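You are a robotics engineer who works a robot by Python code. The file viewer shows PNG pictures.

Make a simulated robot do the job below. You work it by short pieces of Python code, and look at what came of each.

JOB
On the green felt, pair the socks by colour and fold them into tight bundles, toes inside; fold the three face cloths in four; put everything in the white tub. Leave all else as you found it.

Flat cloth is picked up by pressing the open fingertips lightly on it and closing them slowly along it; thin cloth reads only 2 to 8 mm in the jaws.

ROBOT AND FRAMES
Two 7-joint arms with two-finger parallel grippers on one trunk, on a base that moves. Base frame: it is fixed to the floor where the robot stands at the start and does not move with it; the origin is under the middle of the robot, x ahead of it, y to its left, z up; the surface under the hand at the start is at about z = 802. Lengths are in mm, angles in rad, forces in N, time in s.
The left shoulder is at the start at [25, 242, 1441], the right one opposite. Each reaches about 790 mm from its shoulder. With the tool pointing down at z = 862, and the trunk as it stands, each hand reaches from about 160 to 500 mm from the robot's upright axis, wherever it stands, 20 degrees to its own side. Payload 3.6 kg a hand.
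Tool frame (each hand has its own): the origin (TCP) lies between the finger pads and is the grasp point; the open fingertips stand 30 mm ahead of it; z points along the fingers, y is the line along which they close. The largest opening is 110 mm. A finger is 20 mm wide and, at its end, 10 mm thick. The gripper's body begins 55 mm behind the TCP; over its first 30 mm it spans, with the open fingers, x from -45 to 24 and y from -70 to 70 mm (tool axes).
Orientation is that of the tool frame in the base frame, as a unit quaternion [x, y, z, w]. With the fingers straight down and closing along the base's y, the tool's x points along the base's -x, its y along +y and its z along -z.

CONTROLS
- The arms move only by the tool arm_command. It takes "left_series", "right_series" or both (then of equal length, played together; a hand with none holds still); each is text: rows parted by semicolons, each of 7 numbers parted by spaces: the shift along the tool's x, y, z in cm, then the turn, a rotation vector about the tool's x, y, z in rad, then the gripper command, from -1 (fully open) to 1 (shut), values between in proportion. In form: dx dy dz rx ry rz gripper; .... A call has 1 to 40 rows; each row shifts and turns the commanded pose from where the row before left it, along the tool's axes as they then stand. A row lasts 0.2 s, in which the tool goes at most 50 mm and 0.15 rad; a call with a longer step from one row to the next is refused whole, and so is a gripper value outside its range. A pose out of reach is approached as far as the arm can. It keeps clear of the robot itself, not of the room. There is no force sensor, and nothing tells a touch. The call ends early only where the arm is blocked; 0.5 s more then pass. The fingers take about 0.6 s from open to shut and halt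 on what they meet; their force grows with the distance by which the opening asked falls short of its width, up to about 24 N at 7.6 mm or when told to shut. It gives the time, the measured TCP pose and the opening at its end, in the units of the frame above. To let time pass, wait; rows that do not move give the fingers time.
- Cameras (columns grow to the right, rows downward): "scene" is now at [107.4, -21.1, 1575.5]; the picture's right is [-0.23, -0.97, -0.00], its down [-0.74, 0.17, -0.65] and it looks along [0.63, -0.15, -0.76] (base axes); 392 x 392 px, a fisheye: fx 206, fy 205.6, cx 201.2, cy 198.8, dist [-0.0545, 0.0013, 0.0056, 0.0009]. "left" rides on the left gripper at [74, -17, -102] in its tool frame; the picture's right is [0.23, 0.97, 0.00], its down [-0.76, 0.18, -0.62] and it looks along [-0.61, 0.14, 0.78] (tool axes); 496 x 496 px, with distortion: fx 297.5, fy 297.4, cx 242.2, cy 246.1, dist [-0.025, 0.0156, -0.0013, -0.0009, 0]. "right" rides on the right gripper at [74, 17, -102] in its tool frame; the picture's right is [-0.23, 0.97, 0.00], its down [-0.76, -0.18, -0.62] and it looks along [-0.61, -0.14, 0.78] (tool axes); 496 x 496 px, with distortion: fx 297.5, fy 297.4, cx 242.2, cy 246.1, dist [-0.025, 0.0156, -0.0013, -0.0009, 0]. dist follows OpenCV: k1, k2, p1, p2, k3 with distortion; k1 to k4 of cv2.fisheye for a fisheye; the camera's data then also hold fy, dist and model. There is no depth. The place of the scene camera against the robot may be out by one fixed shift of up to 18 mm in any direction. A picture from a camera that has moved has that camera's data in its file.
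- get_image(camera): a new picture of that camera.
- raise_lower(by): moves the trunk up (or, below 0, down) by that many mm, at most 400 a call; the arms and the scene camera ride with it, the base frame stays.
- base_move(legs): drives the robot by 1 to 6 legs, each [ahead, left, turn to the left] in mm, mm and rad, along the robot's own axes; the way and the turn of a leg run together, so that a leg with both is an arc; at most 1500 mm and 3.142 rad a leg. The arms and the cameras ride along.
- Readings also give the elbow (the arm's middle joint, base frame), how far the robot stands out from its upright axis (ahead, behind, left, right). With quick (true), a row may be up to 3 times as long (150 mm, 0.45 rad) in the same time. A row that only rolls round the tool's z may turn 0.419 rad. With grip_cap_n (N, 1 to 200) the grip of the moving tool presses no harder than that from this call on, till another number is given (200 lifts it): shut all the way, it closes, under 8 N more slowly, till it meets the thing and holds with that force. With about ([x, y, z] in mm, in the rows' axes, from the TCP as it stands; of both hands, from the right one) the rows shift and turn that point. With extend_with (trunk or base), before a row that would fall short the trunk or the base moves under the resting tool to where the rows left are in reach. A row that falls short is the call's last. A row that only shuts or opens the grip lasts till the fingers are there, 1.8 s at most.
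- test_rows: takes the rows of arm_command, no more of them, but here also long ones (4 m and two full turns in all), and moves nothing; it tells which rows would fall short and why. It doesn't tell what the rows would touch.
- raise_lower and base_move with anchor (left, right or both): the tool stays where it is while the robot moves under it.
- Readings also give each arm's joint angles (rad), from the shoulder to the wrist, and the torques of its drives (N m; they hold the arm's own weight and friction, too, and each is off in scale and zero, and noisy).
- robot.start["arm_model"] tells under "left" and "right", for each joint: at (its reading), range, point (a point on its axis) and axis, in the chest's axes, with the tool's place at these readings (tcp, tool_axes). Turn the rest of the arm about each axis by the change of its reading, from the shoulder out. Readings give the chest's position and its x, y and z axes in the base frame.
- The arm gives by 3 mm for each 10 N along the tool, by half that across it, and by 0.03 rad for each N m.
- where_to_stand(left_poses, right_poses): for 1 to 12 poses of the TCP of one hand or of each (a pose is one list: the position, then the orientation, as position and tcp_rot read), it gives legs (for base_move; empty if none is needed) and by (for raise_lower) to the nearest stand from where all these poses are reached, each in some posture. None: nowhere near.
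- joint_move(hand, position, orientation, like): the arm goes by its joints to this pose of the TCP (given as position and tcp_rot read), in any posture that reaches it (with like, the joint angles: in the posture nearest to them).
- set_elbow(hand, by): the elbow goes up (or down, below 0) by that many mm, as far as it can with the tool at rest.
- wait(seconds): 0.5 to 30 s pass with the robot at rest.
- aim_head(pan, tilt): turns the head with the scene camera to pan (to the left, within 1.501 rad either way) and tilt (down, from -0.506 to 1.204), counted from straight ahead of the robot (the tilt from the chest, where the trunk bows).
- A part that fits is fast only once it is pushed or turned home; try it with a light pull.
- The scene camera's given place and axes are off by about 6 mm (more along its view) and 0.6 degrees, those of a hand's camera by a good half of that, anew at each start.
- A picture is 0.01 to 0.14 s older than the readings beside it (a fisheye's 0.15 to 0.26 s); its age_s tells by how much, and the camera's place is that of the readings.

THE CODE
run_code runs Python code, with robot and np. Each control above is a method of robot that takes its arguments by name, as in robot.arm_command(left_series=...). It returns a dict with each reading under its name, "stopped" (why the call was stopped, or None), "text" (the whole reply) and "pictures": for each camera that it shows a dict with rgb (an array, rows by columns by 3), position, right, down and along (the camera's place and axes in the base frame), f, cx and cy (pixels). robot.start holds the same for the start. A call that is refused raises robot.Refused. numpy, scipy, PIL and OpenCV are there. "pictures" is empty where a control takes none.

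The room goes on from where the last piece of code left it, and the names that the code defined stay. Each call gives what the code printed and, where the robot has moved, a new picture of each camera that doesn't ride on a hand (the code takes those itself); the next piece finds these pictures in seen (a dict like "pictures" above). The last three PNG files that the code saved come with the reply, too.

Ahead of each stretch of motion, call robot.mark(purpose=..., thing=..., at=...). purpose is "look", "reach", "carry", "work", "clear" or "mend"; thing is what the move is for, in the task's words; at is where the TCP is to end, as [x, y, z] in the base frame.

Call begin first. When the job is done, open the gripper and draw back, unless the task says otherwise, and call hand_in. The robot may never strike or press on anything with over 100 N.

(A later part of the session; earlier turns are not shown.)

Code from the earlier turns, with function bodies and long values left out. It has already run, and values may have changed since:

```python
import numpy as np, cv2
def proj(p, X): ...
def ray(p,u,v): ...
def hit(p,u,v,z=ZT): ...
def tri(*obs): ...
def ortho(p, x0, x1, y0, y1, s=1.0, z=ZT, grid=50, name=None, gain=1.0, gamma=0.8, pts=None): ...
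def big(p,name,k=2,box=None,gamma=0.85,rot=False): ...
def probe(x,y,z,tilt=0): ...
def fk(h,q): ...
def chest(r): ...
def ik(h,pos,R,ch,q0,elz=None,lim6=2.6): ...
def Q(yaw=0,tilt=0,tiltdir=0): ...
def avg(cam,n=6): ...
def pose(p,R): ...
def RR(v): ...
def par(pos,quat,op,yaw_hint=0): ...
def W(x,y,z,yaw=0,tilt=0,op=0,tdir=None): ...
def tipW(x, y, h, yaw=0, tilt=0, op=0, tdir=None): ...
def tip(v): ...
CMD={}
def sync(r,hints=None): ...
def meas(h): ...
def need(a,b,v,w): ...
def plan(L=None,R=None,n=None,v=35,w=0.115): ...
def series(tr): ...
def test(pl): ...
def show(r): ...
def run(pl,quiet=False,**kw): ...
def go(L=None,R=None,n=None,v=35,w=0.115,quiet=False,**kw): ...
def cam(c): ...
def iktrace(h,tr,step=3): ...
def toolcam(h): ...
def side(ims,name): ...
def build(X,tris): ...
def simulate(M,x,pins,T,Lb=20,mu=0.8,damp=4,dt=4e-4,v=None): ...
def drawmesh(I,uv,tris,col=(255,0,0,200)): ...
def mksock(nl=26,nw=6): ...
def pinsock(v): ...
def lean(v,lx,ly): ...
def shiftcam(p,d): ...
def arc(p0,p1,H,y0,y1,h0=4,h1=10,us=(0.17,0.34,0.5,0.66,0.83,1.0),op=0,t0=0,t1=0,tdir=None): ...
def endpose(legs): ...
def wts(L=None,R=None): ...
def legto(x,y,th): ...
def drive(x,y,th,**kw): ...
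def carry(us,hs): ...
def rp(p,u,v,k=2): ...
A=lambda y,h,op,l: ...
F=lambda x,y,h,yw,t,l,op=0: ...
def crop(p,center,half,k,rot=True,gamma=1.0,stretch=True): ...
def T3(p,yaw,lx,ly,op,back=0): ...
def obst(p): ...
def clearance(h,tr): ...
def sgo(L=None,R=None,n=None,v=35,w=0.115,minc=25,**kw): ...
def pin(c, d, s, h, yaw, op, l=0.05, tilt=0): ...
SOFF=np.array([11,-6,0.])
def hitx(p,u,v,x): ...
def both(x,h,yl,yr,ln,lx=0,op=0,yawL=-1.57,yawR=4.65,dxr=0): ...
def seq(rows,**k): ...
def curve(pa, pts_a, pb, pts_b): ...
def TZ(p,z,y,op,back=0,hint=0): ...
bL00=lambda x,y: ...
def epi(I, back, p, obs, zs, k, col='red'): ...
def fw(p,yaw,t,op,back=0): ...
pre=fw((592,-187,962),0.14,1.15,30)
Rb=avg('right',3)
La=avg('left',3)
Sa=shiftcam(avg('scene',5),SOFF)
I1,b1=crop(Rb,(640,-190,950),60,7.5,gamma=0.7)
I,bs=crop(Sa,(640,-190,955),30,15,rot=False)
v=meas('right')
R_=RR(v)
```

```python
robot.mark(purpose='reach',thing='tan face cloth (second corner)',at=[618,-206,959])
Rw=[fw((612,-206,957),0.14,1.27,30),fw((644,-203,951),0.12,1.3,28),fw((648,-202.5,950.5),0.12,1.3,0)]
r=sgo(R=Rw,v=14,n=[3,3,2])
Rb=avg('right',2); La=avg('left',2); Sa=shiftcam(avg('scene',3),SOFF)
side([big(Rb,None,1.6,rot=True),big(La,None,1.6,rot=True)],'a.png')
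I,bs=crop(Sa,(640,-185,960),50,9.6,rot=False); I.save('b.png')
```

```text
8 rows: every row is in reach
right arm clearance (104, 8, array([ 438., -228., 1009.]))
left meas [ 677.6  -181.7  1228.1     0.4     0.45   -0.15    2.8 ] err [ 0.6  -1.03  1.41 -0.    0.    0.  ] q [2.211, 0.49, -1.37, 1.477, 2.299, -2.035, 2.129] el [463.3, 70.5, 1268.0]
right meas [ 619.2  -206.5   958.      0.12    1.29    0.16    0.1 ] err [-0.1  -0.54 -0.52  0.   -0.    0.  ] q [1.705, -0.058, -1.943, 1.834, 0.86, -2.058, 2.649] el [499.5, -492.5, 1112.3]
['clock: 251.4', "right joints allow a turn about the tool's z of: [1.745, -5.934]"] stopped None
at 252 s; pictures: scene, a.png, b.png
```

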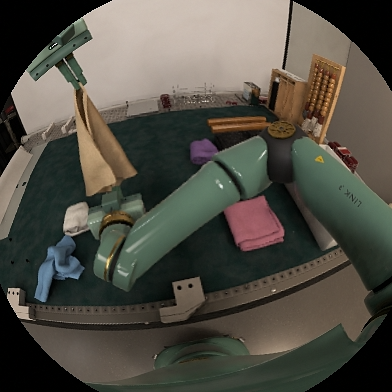

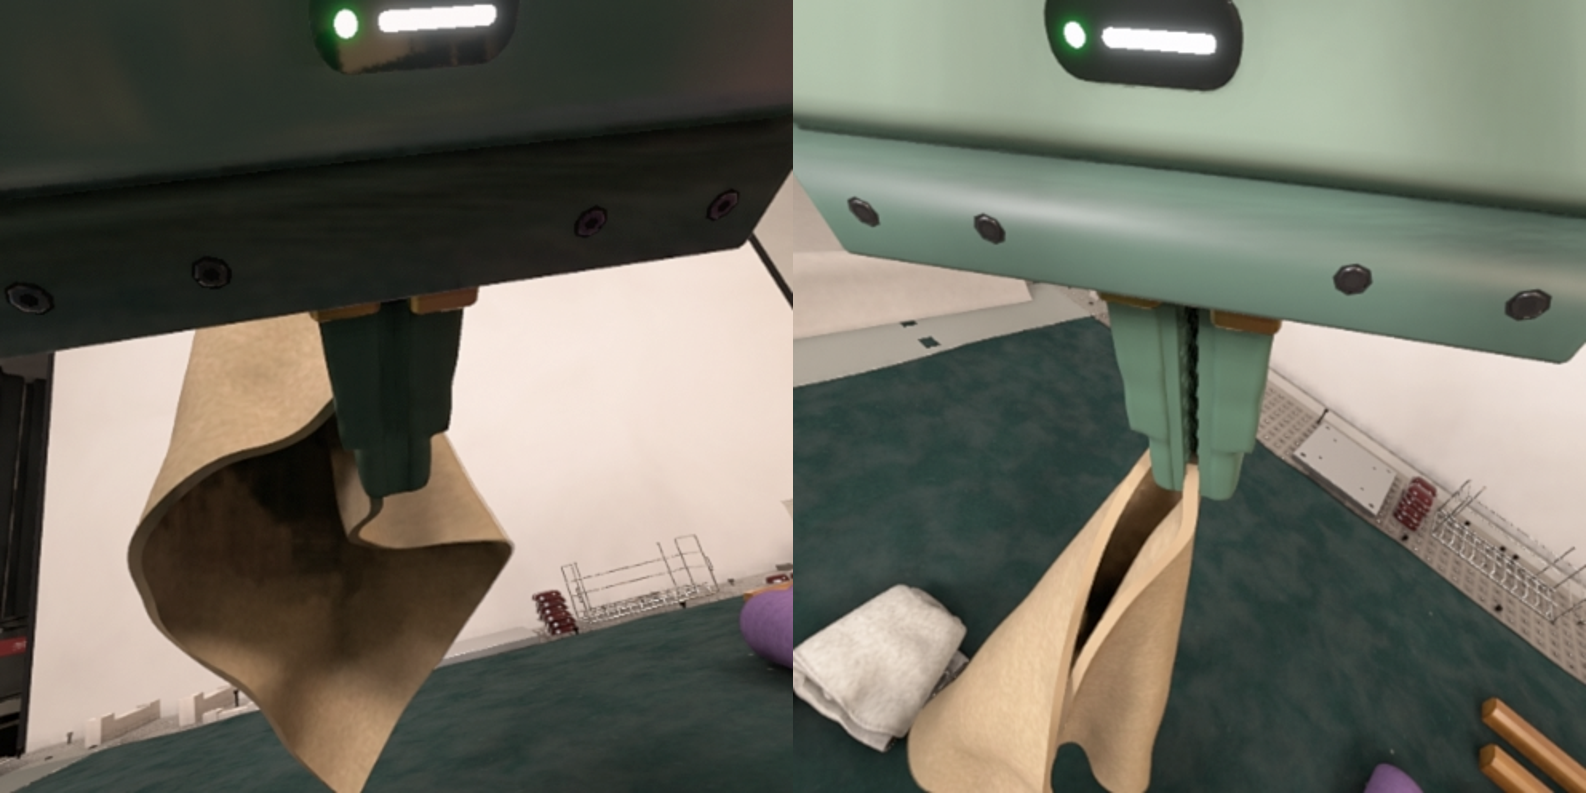

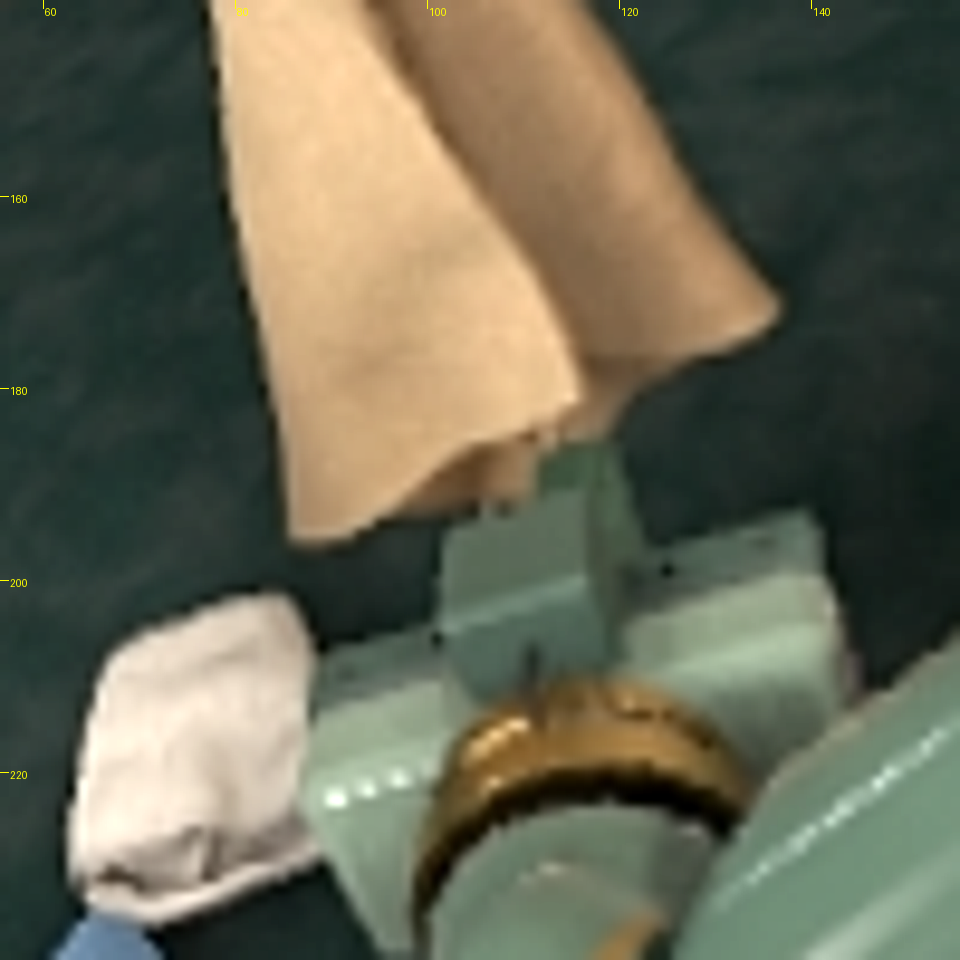

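```python
Rc=avg('right',3); Sc=shiftcam(avg('scene',5),SOFF)
I1,c1=crop(Rc,(650,-200,948),45,10,gamma=0.6); I,cs=crop(Sc,(645,-195,955),22,20.4,rot=False)
side([I1,I],'a.png')
r=robot.test_rows(right_series='0 0 0 0 0 0 1'); print(r['text'][:100])
v=meas('right'); R_=RR(v)
for xx in (-8,0,8):
    P=tip(v)+R_.apply([xx,0,0]); print(P,proj(Rc,P)[0],proj(Sc,P)[0])
```

```text
every row is in reach
[ 650.02 -202.74  957.67] [244.73 214.46] [114.46 186.09]
[ 647.89 -203.    949.96] [241.15 201.24] [115.49 189.02]
[ 645.76 -203.25  942.25] [237.34 187.13] [116.51 191.9 ]
at 253 s; pictures: scene, a.png
```

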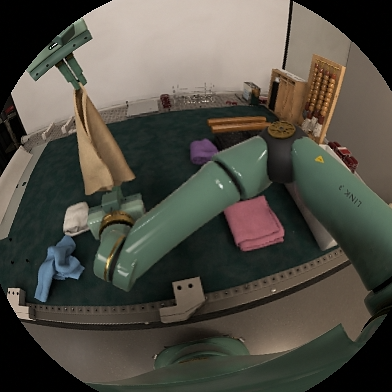

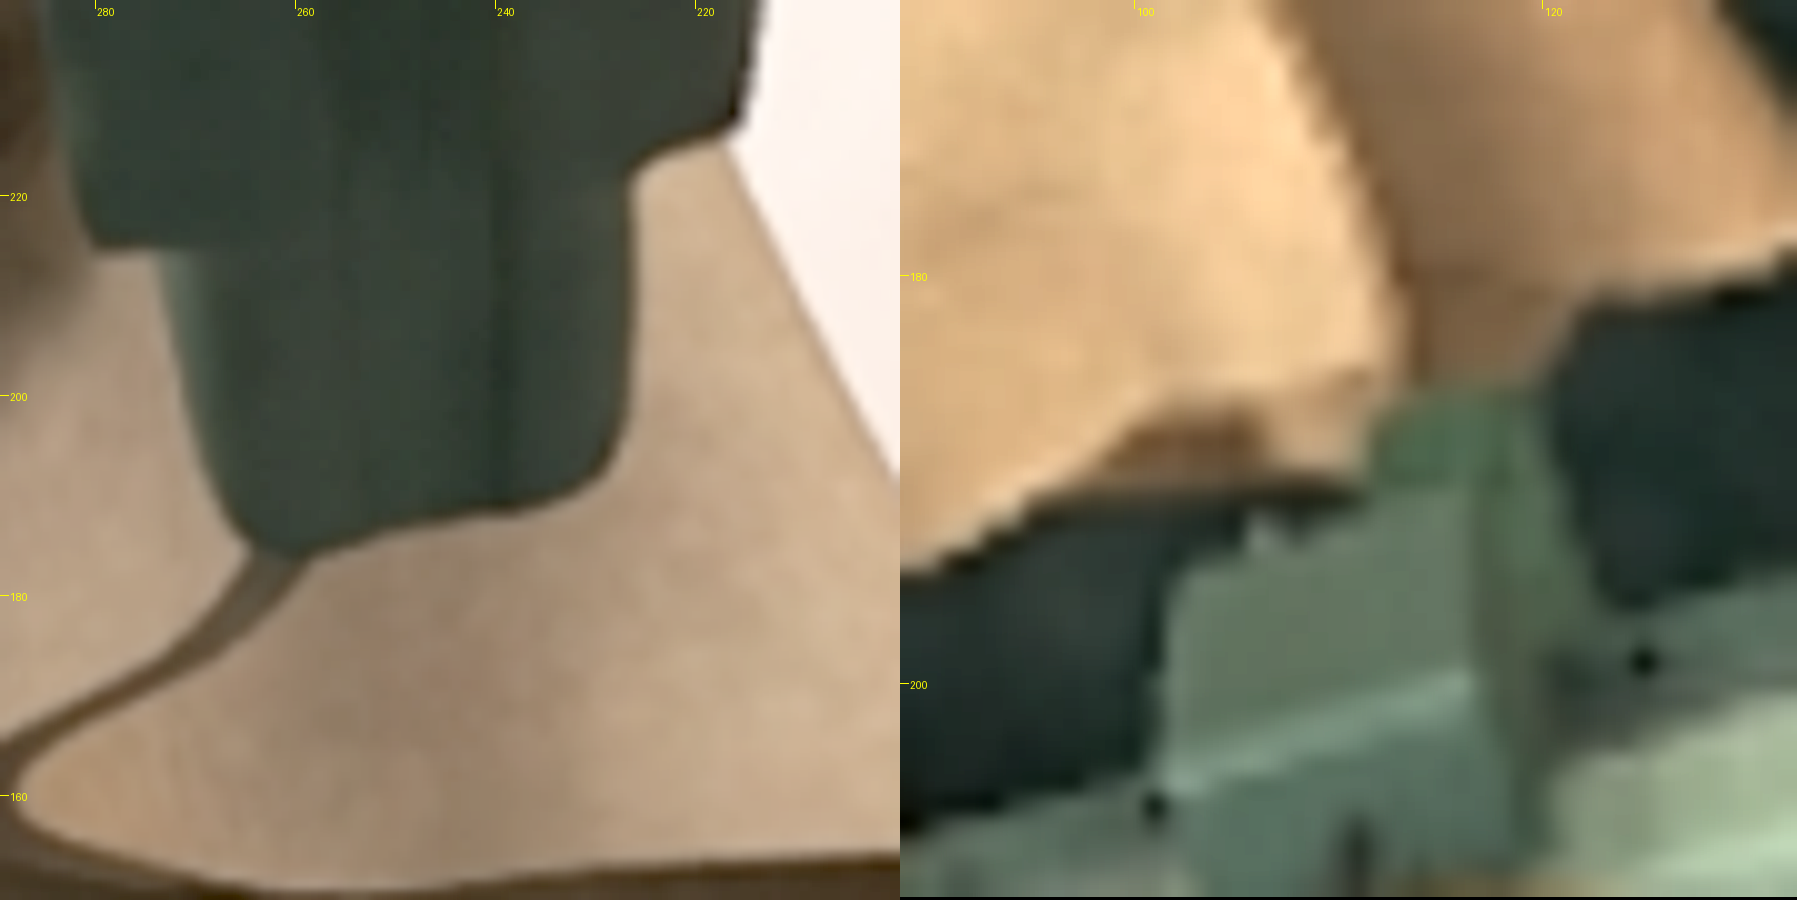

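```python
robot.mark(purpose='mend',thing='tan face cloth (second corner, missed)',at=[617,-204,953])
r=sgo(R=[fw((645,-201,946),0.12,1.36,26)],v=14,n=[2])
import time; time.sleep(1.0)
Rc=avg('right',3); Sc=shiftcam(avg('scene',5),SOFF)
I1,c1=crop(Rc,(650,-200,948),60,7.5,gamma=0.6); I,cs=crop(Sc,(645,-195,955),30,15,rot=False)
side([I1,I],'a.png')
```

```text
2 rows: every row is in reach
right arm clearance (87, 2, array([ 431., -227.,  992.]))
left meas [ 677.4  -181.7  1228.4     0.4     0.45   -0.15    2.8 ] err [ 0.4  -1.03  1.71 -0.    0.    0.  ] q [2.211, 0.49, -1.37, 1.477, 2.297, -2.033, 2.129] el [459.4, 68.0, 1270.5]
right meas [ 616.2  -205.2   951.7     0.12    1.35    0.17   26.  ] err [ 0.32 -0.69 -0.58  0.    0.    0.01] q [1.63, -0.056, -1.939, 1.822, 0.766, -2.115, 2.653] el [494.2, -494.1, 1087.3]
['clock: 253.8', "right joints allow a turn about the tool's z of: [1.745, -6.109]"] stopped None
at 255 s; pictures: scene, a.png
```

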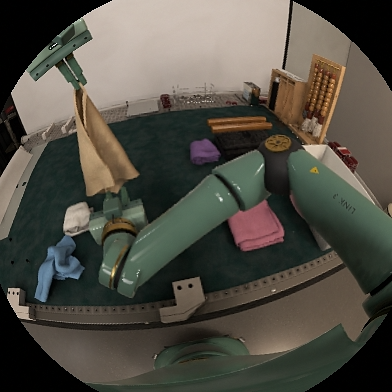

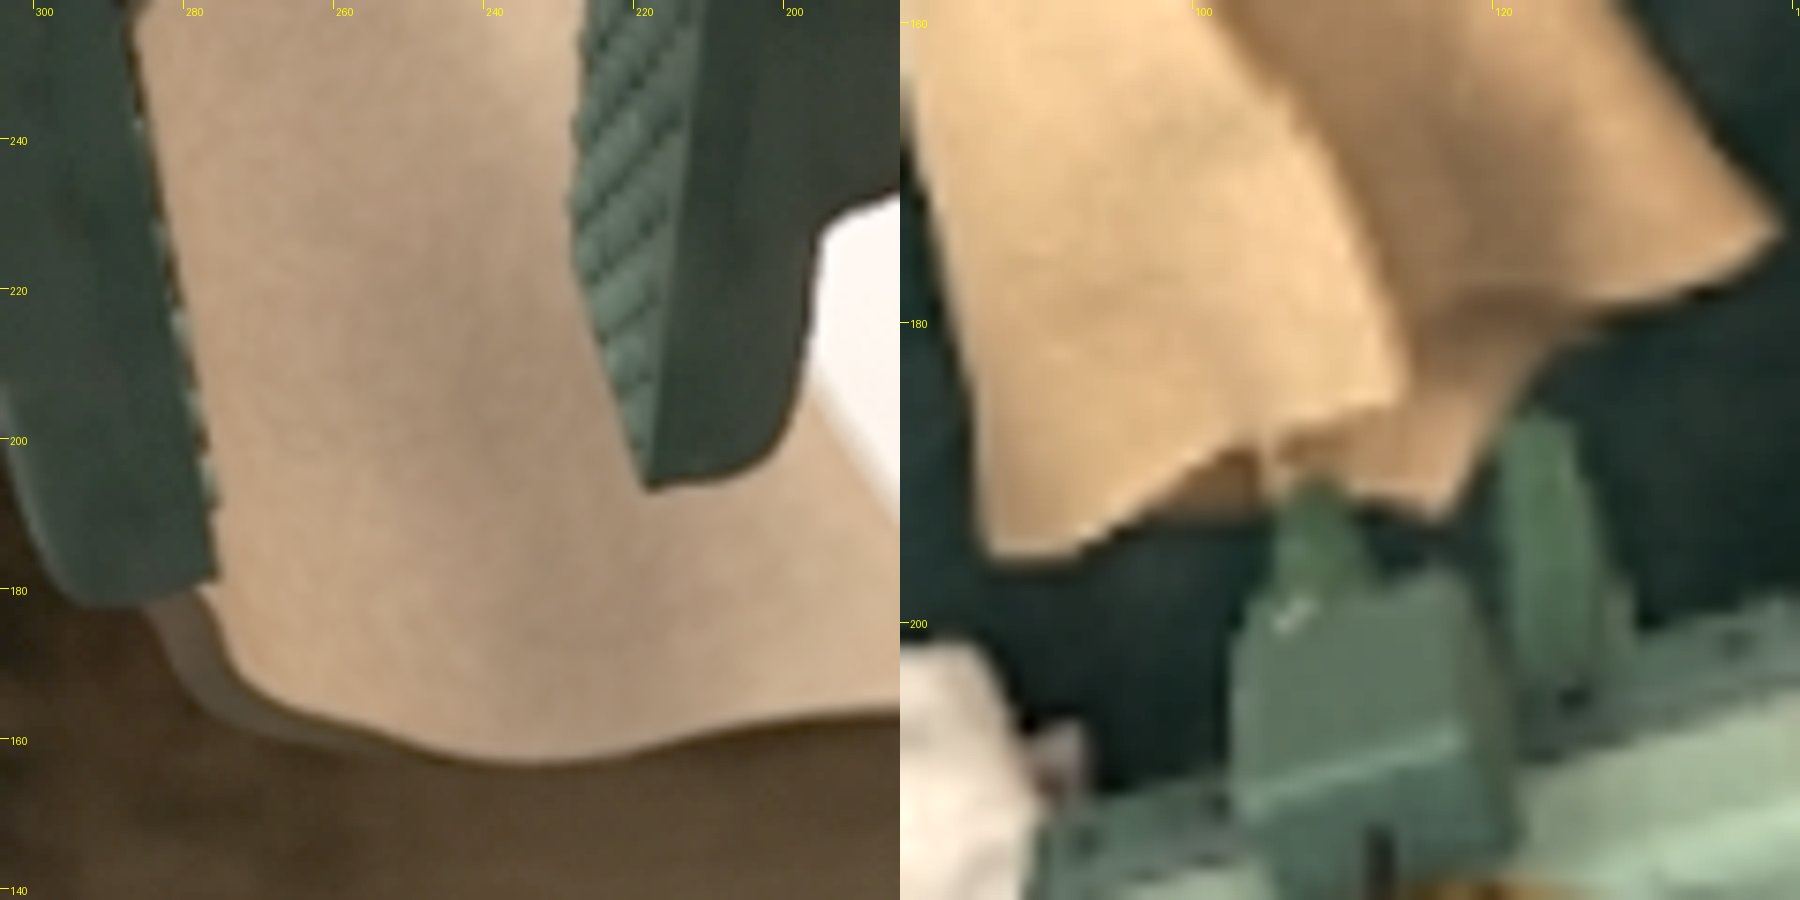

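```python
r=sgo(R=[fw((618,-197,950),0.12,1.36,38)],v=10,n=[3])
time.sleep(2.0)
Rc=avg('right',3); Sc=shiftcam(avg('scene',5),SOFF); Lc=avg('left',2)
I1,c1=crop(Rc,(645,-200,952),60,7.5,gamma=0.6); I,cs=crop(Sc,(645,-195,955),30,15,rot=False)
side([I1,I],'a.png')
side([big(Rc,None,1.6,rot=True),big(Lc,None,1.6,rot=True)],'b.png')
```

```text
3 rows: every row is in reach
right arm clearance (87, 0, array([ 431., -227.,  992.]))
left meas [ 677.4  -181.7  1228.2     0.4     0.45   -0.15    2.8 ] err [ 0.4  -1.03  1.51 -0.    0.    0.  ] q [2.213, 0.49, -1.37, 1.475, 2.299, -2.035, 2.129] el [461.8, 67.8, 1267.6]
right meas [ 588.8  -201.9   956.5     0.12    1.34    0.17   38.  ] err [-0.08 -1.39  0.22 -0.   -0.01  0.  ] q [1.499, -0.04, -1.831, 1.888, 0.737, -2.253, 2.588] el [488.8, -495.2, 1047.5]
['clock: 256.4', "right joints allow a turn about the tool's z of: [1.571, -6.109]"] stopped None
at 258 s; pictures: scene, a.png, b.png
```

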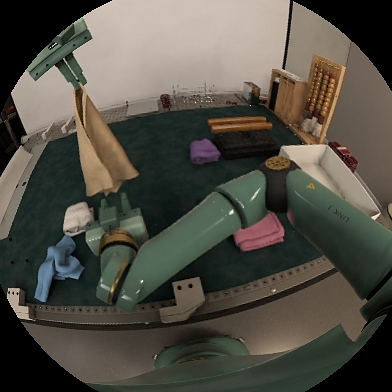

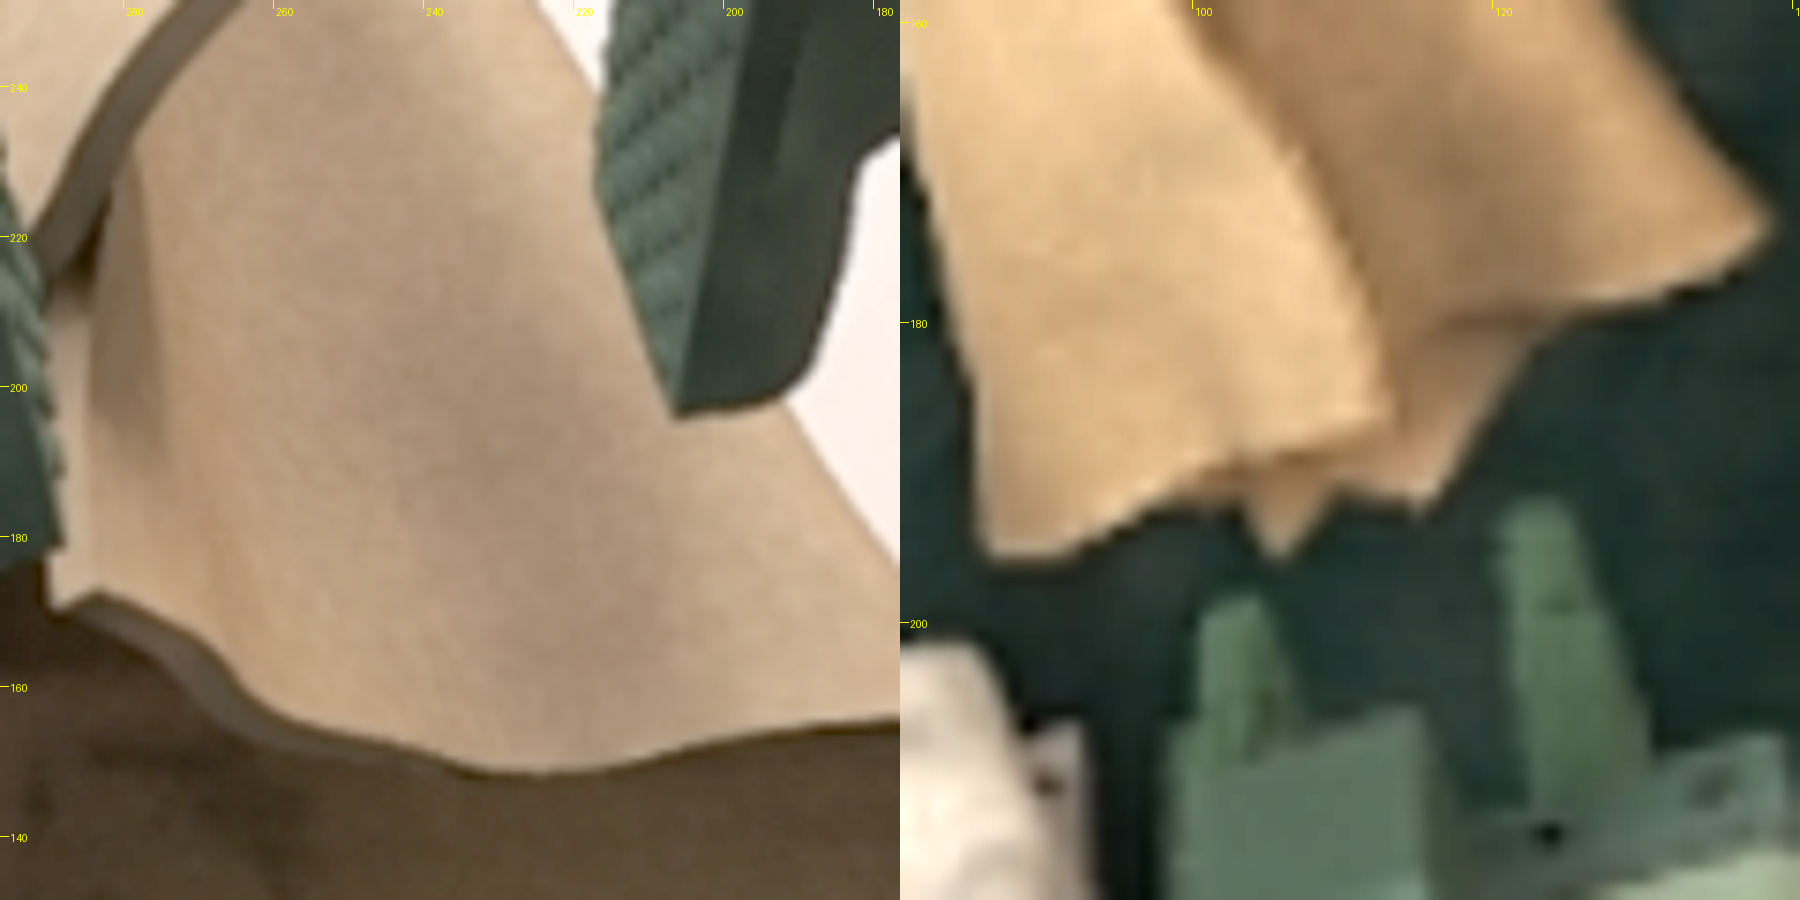

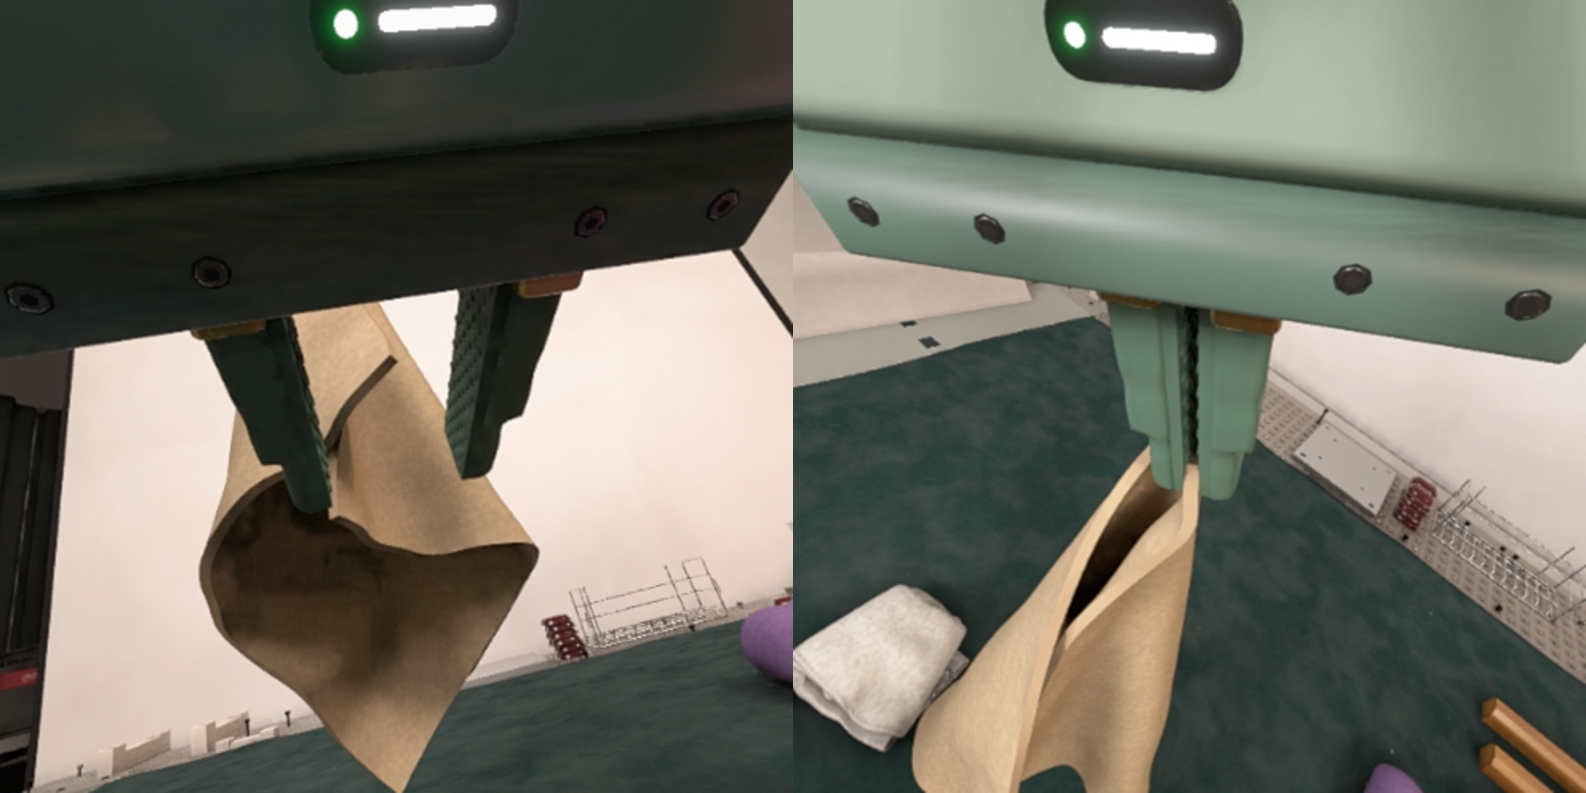

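```python
def corr(obs,du=-7,dv=0): return (obs[0],obs[1]+du,obs[2]+dv)
print('B',tri(corr(c1(75,600)),cs(378,556)))
print('B hem',tri(corr(c1(250,715)),cs(480,420)), tri(corr(c1(520,770)),cs(560,325)))
print('C',tri(corr(rp(Rc,395,358,1.6)),cs(488,425)))
print('C hem',tri(corr(c1(110,130)),cs(380,460)),tri(corr(rp(Rc,283,470,1.6)),cs(250,510)))
print('Cedge',tri(corr(rp(Rc,362,303,1.6)),cs(450,290)))
print('rightfold',tri(corr(rp(Rc,538,550,1.6)),cs(872,218)))
print('D',tri(corr(rp(Rc,402,792,1.6)),cs(520,515)))
v=meas('right'); R_=RR(v)
for s in (19,-19):
  for xx in (-8,8):
    P=tip(v)+R_.apply([xx,s,0]); print(s,xx,P.round(),proj(Rc,P)[0],proj(Sc,P)[0])
print(c1(65,548)[1:],c1(675,418)[1:],c1(595,190)[1:],cs(360,598)[1:],cs(600,510)[1:])
```

```text
B (array([ 639.07, -175.65,  944.32]), [0.8719849625483577, 0.8719849625484036])
B hem (array([ 671.82, -186.54,  937.97]), [3.681625136969423, 3.681625136969555]) (array([ 695.93, -203.51,  932.38]), [1.444653107985081, 1.4446531079851006])
C (array([ 616.23, -209.27,  987.31]), [1.2803907161333803, 1.28039071613339])
C hem (array([ 627.26, -186.92,  974.93]), [1.7493377902090739, 1.7493377902090204]) (array([ 634.24, -161.45,  964.23]), [0.8268767098684474, 0.8268767098685178])
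Cedge (array([ 617.03, -207.03, 1012.23]), [5.606759157335257, 5.606759157335251])
rightfold (array([ 716.47, -256.54,  924.14]), [0.02873106374269722, 0.02873106374282566])
D (array([ 747.28, -165.37,  840.19]), [1.8628581948965637, 1.8628581948964777])
19 -8 [ 617. -179.  958.] [283.48 208.03] [104.19 198.48]
19 8 [ 614. -180.  942.] [278.7  179.64] [106.57 204.11]
-19 -8 [ 622. -217.  958.] [211.25 222.21] [119.83 193.66]
-19 8 [ 618. -217.  942.] [201.84 195.77] [121.94 199.42]
(287.8333333333333, 178.43333333333334) (206.5, 195.76666666666665) (217.16666666666666, 226.16666666666669) (104.5, 198.36666666666667) (120.5, 192.5)
at 258 s; pictures: none, as the robot has not moved
```

```python
Cp=np.array([616.2,-209.3,987.3]); yw=1.08; tl=1.25
R_=RR(fw(Cp,yw,tl,30)); P=Cp+R_.apply([-7,0,18]); print(P)
robot.mark(purpose='mend',thing='tan face cloth (second corner)',at=list(fw(P,yw,tl,30)[:3]))
Rw=[fw((594,-218,958),0.35,1.33,38),fw((588,-243,990),0.8,1.27,36),fw(P,yw,tl,32,back=42)]
pl=plan(None,Rw,v=25); iktrace('right',pl['right'],3)
r=sgo(R=Rw,v=25)
Rc=avg('right',3); Sc=shiftcam(avg('scene',5),SOFF); Lc=avg('left',2)
I1,c1=crop(Rc,Cp,70,6.4,gamma=0.6); I,cs=crop(Sc,Cp,30,15,rot=False)
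side([I1,I],'a.png')
side([big(Rc,None,1.6,rot=True),big(Lc,None,1.6,rot=True)],'b.png')
```

```text
[ 625.29 -192.29  988.27]
0 [ 588.88 -200.51  956.28    0.12] [ 1.49 -0.04 -1.83  1.88  0.74 -2.27  2.59] err 0.0 el [ 487. -496. 1047.]
3 [ 568.67 -221.78  962.35    0.29] [ 1.6   0.08 -1.91  2.1   0.67 -2.1   2.55] err 0.0 el [ 497. -536. 1077.]
6 [ 566.74 -241.08  973.36    0.47] [ 1.77  0.21 -2.01  2.23  0.53 -1.79  2.46] err 0.0 el [ 499. -577. 1127.]
9 [ 567.32 -258.92  989.69    0.67] [ 1.94  0.35 -2.1   2.3   0.33 -1.38  2.35] err 0.0 el [ 486. -622. 1176.]
12 [ 570.6  -262.88 1002.38    0.87] [ 2.05  0.45 -2.16  2.28  0.11 -0.97  2.25] err 0.0 el [ 470. -651. 1205.]
15 [ 593.09 -252.55 1010.97    1.08] [ 2.06  0.5  -2.14  2.11 -0.17 -0.5   2.19] err 0.0 el [ 464. -664. 1206.]
15 rows: every row is in reach
right arm clearance (91, 0, array([ 404., -223.,  996.]))
left meas [ 677.5  -182.   1228.2     0.4     0.45   -0.15    2.8 ] err [ 0.5  -1.33  1.51 -0.    0.    0.  ] q [2.215, 0.489, -1.37, 1.475, 2.3, -2.037, 2.129] el [461.8, 67.8, 1267.6]
right meas [ 595.2  -254.9  1011.      1.08    0.59    1.11   31.7 ] err [ 2.11 -2.35  0.03 -0.    0.    0.  ] q [2.07, 0.496, -2.145, 2.11, -0.19, -0.492, 2.21] el [463.3, -666.8, 1207.5]
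['clock: 261.7', "right joints allow a turn about the tool's z of: [2.793, -6.109]"] stopped None
at 262 s; pictures: scene, a.png, b.png
```

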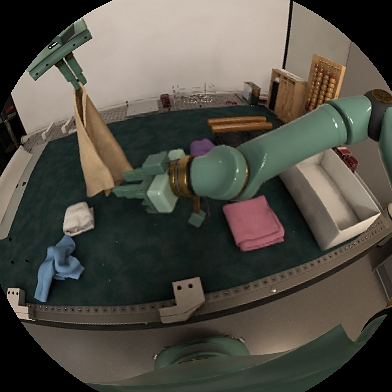

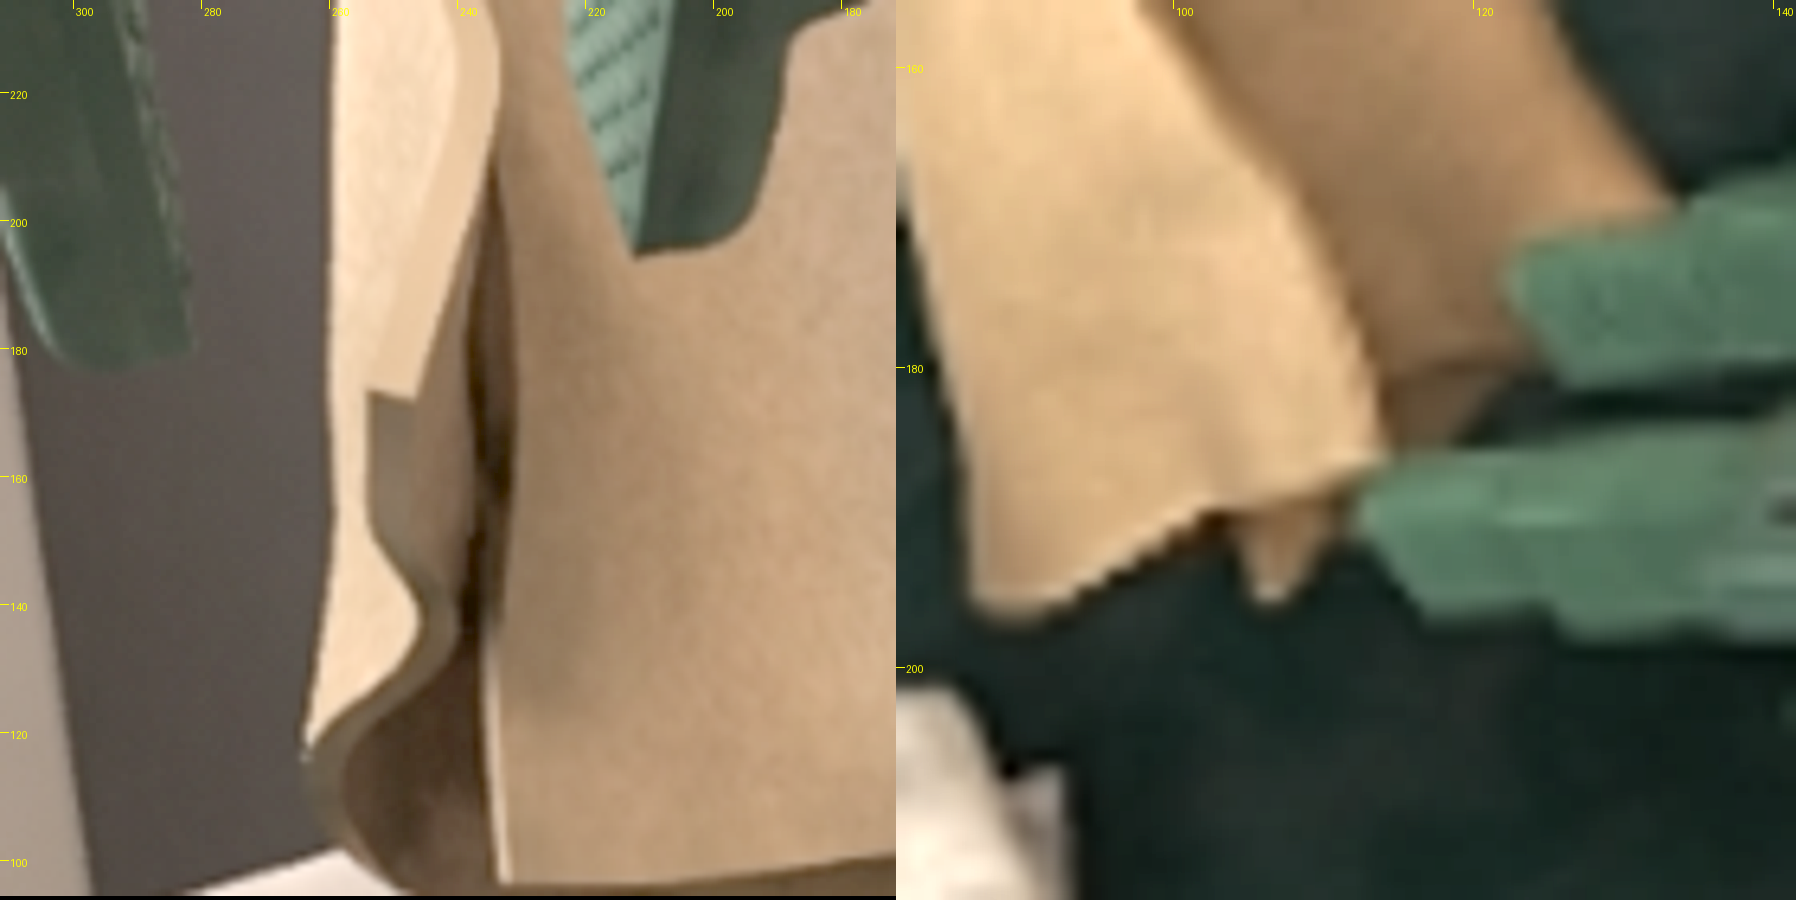

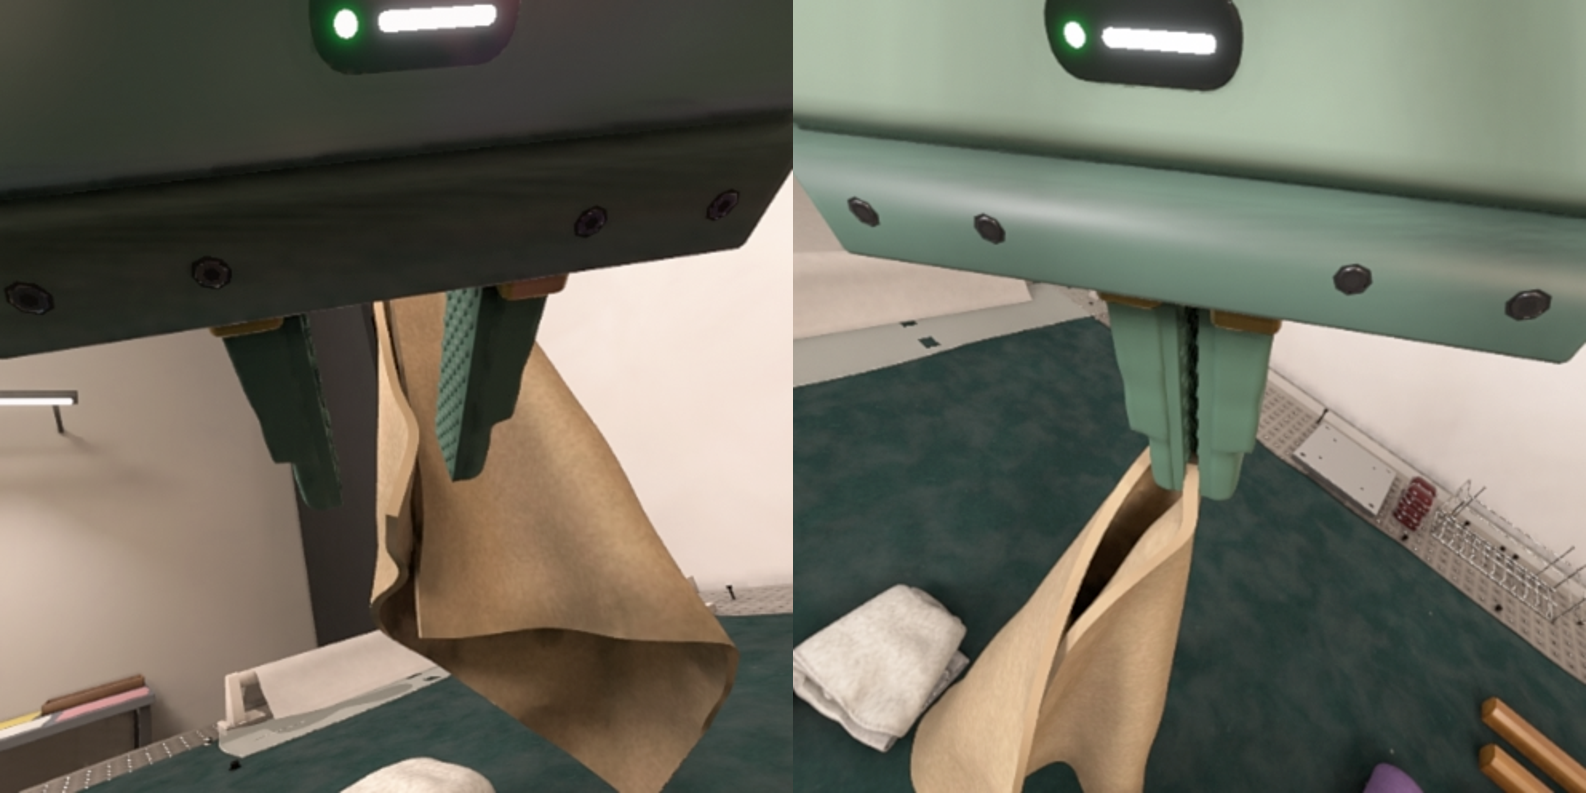

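```python
X,e=tri(corr(c1(392,395)),cs(1390-896,462)); print(X,e)
v=meas('right'); R_=RR(v); print('tool',R_.inv().apply(X-tip(v)))
Rc_=RR(CMD['right']); off=tip(v)-tip(CMD['right']); print(off)
P=X+Rc_.apply([-6,0,19])-0.5*off
Rw=[fw(P,yw,tl,30,back=2),fw(P,yw,tl,0)]
r=sgo(R=Rw,v=12,n=[4,2])
Rc=avg('right',2); Sc=shiftcam(avg('scene',3),SOFF)
I1,c1=crop(Rc,Cp,70,6.4,gamma=0.6); I,cs=crop(Sc,Cp,30,15,rot=False)
side([I1,I],'a.png')
```

```text
[ 612.8  -215.43  990.67] [0.08108096854463678, 0.08108096854466593]
tool [ 5.88  3.06 17.29]
[ 2.13 -2.32  0.14]
6 rows: every row is in reach
right arm clearance (155, 6, array([ 523., -381., 1060.]))
left meas [ 677.6  -181.8  1228.1     0.4     0.45   -0.15    2.8 ] err [ 0.6  -1.13  1.41 -0.    0.    0.  ] q [2.215, 0.489, -1.37, 1.475, 2.3, -2.037, 2.129] el [461.8, 67.8, 1267.6]
right meas [ 608.   -224.1   999.      1.08    0.59    1.1     2.9 ] err [ 0.29 -2.29 -0.77 -0.   -0.    0.  ] q [2.025, 0.387, -2.126, 2.0, -0.188, -0.497, 2.234] el [480.4, -631.0, 1200.9]
['clock: 263.3', "right joints allow a turn about the tool's z of: [2.967, -6.109]"] stopped None
at 264 s; pictures: scene, a.png
```

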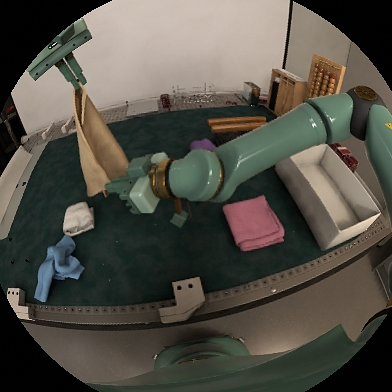

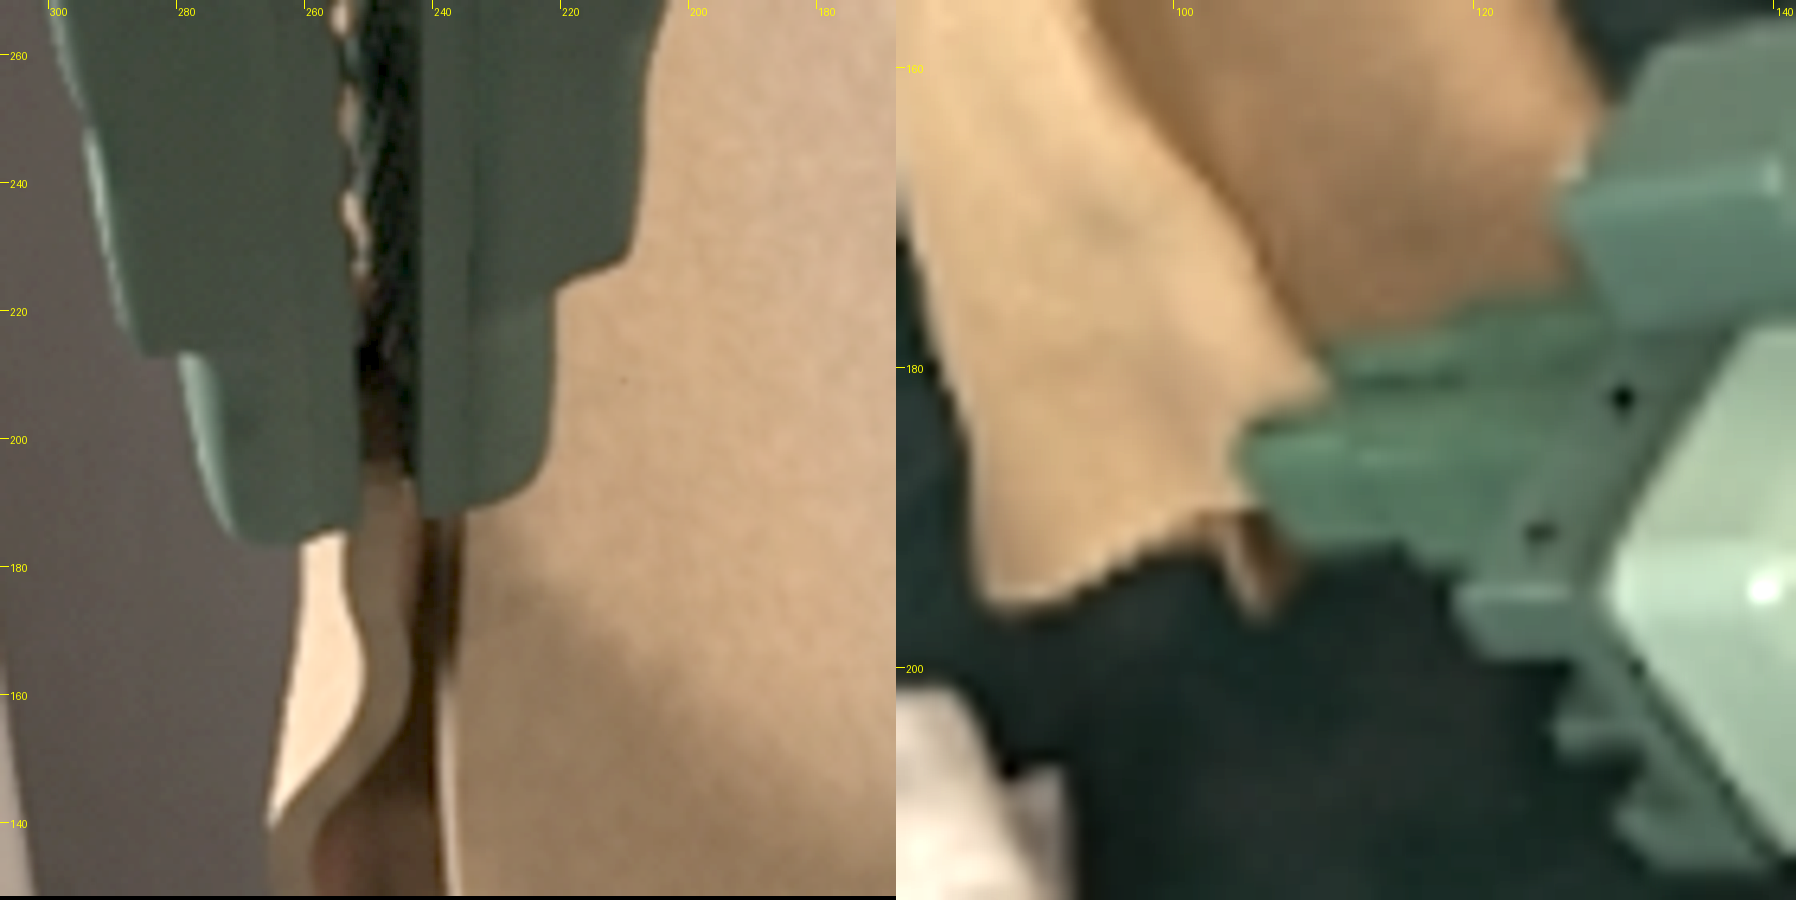

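```python
robot.mark(purpose='work',thing='tan face cloth (spread by two corners)',at=[520,-428,1139])
Lw=[T3((655,-172,1195),-0.2,0.38,-0.17,0),T3((590,-172,1160),-0.95,0.25,-0.2,0),T3((525,-178,1112),-1.57,0.15,-0.22,0)]
Rw=[T3((590,-285,1045),1.25,0.42,0.85,0),T3((555,-370,1095),1.42,0.27,0.52,0),T3((525,-422,1112),1.57,0.15,0.22,0)]
pl=plan(Lw,Rw,v=30)
print([round(np.linalg.norm(tip(a)-tip(b))) for a,b in zip(pl['left'],pl['right'])])
r=sgo(L=Lw,R=Rw,v=30)
time.sleep(1)
Rc=avg('right',2); Sc=shiftcam(avg('scene',3),SOFF); Lc=avg('left',2)
side([big(Lc,None,1.6,rot=True),big(Rc,None,1.6,rot=True)],'a.png')
big(Sc,'b.png',2.5)
```

```text
[221, 213, 208, 203, 201, 199, 199, 198, 198, 199, 200, 203, 206, 211, 217, 222, 227, 233, 238, 244]
19 rows: every row is in reach
left arm clearance (245, 19, array([ 308.,   18., 1150.]))
right arm clearance (155, 0, array([ 523., -381., 1060.]))
left meas [ 520.1  -174.   1143.     -1.57    0.15   -0.22    2.8 ] err [-0.45 -2.52  2.06 -0.    0.    0.  ] q [1.869, 0.651, -1.011, 2.072, 2.679, -2.325, 0.798] el [466.4, 116.6, 1180.9]
right meas [ 521.5  -431.1  1141.5     1.57    0.15    0.23    2.4 ] err [ 0.95 -2.58  0.56 -0.   -0.    0.01] q [2.957, 0.569, -2.367, 2.051, -1.0, 1.19, 2.147] el [302.9, -684.9, 1384.0]
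['clock: 268.4', "left joints allow a turn about the tool's z of: [4.014, -3.142]", "right joints allow a turn about the tool's z of: [0.873, -5.236]"] stopped None
at 270 s; pictures: scene, a.png, b.png
```

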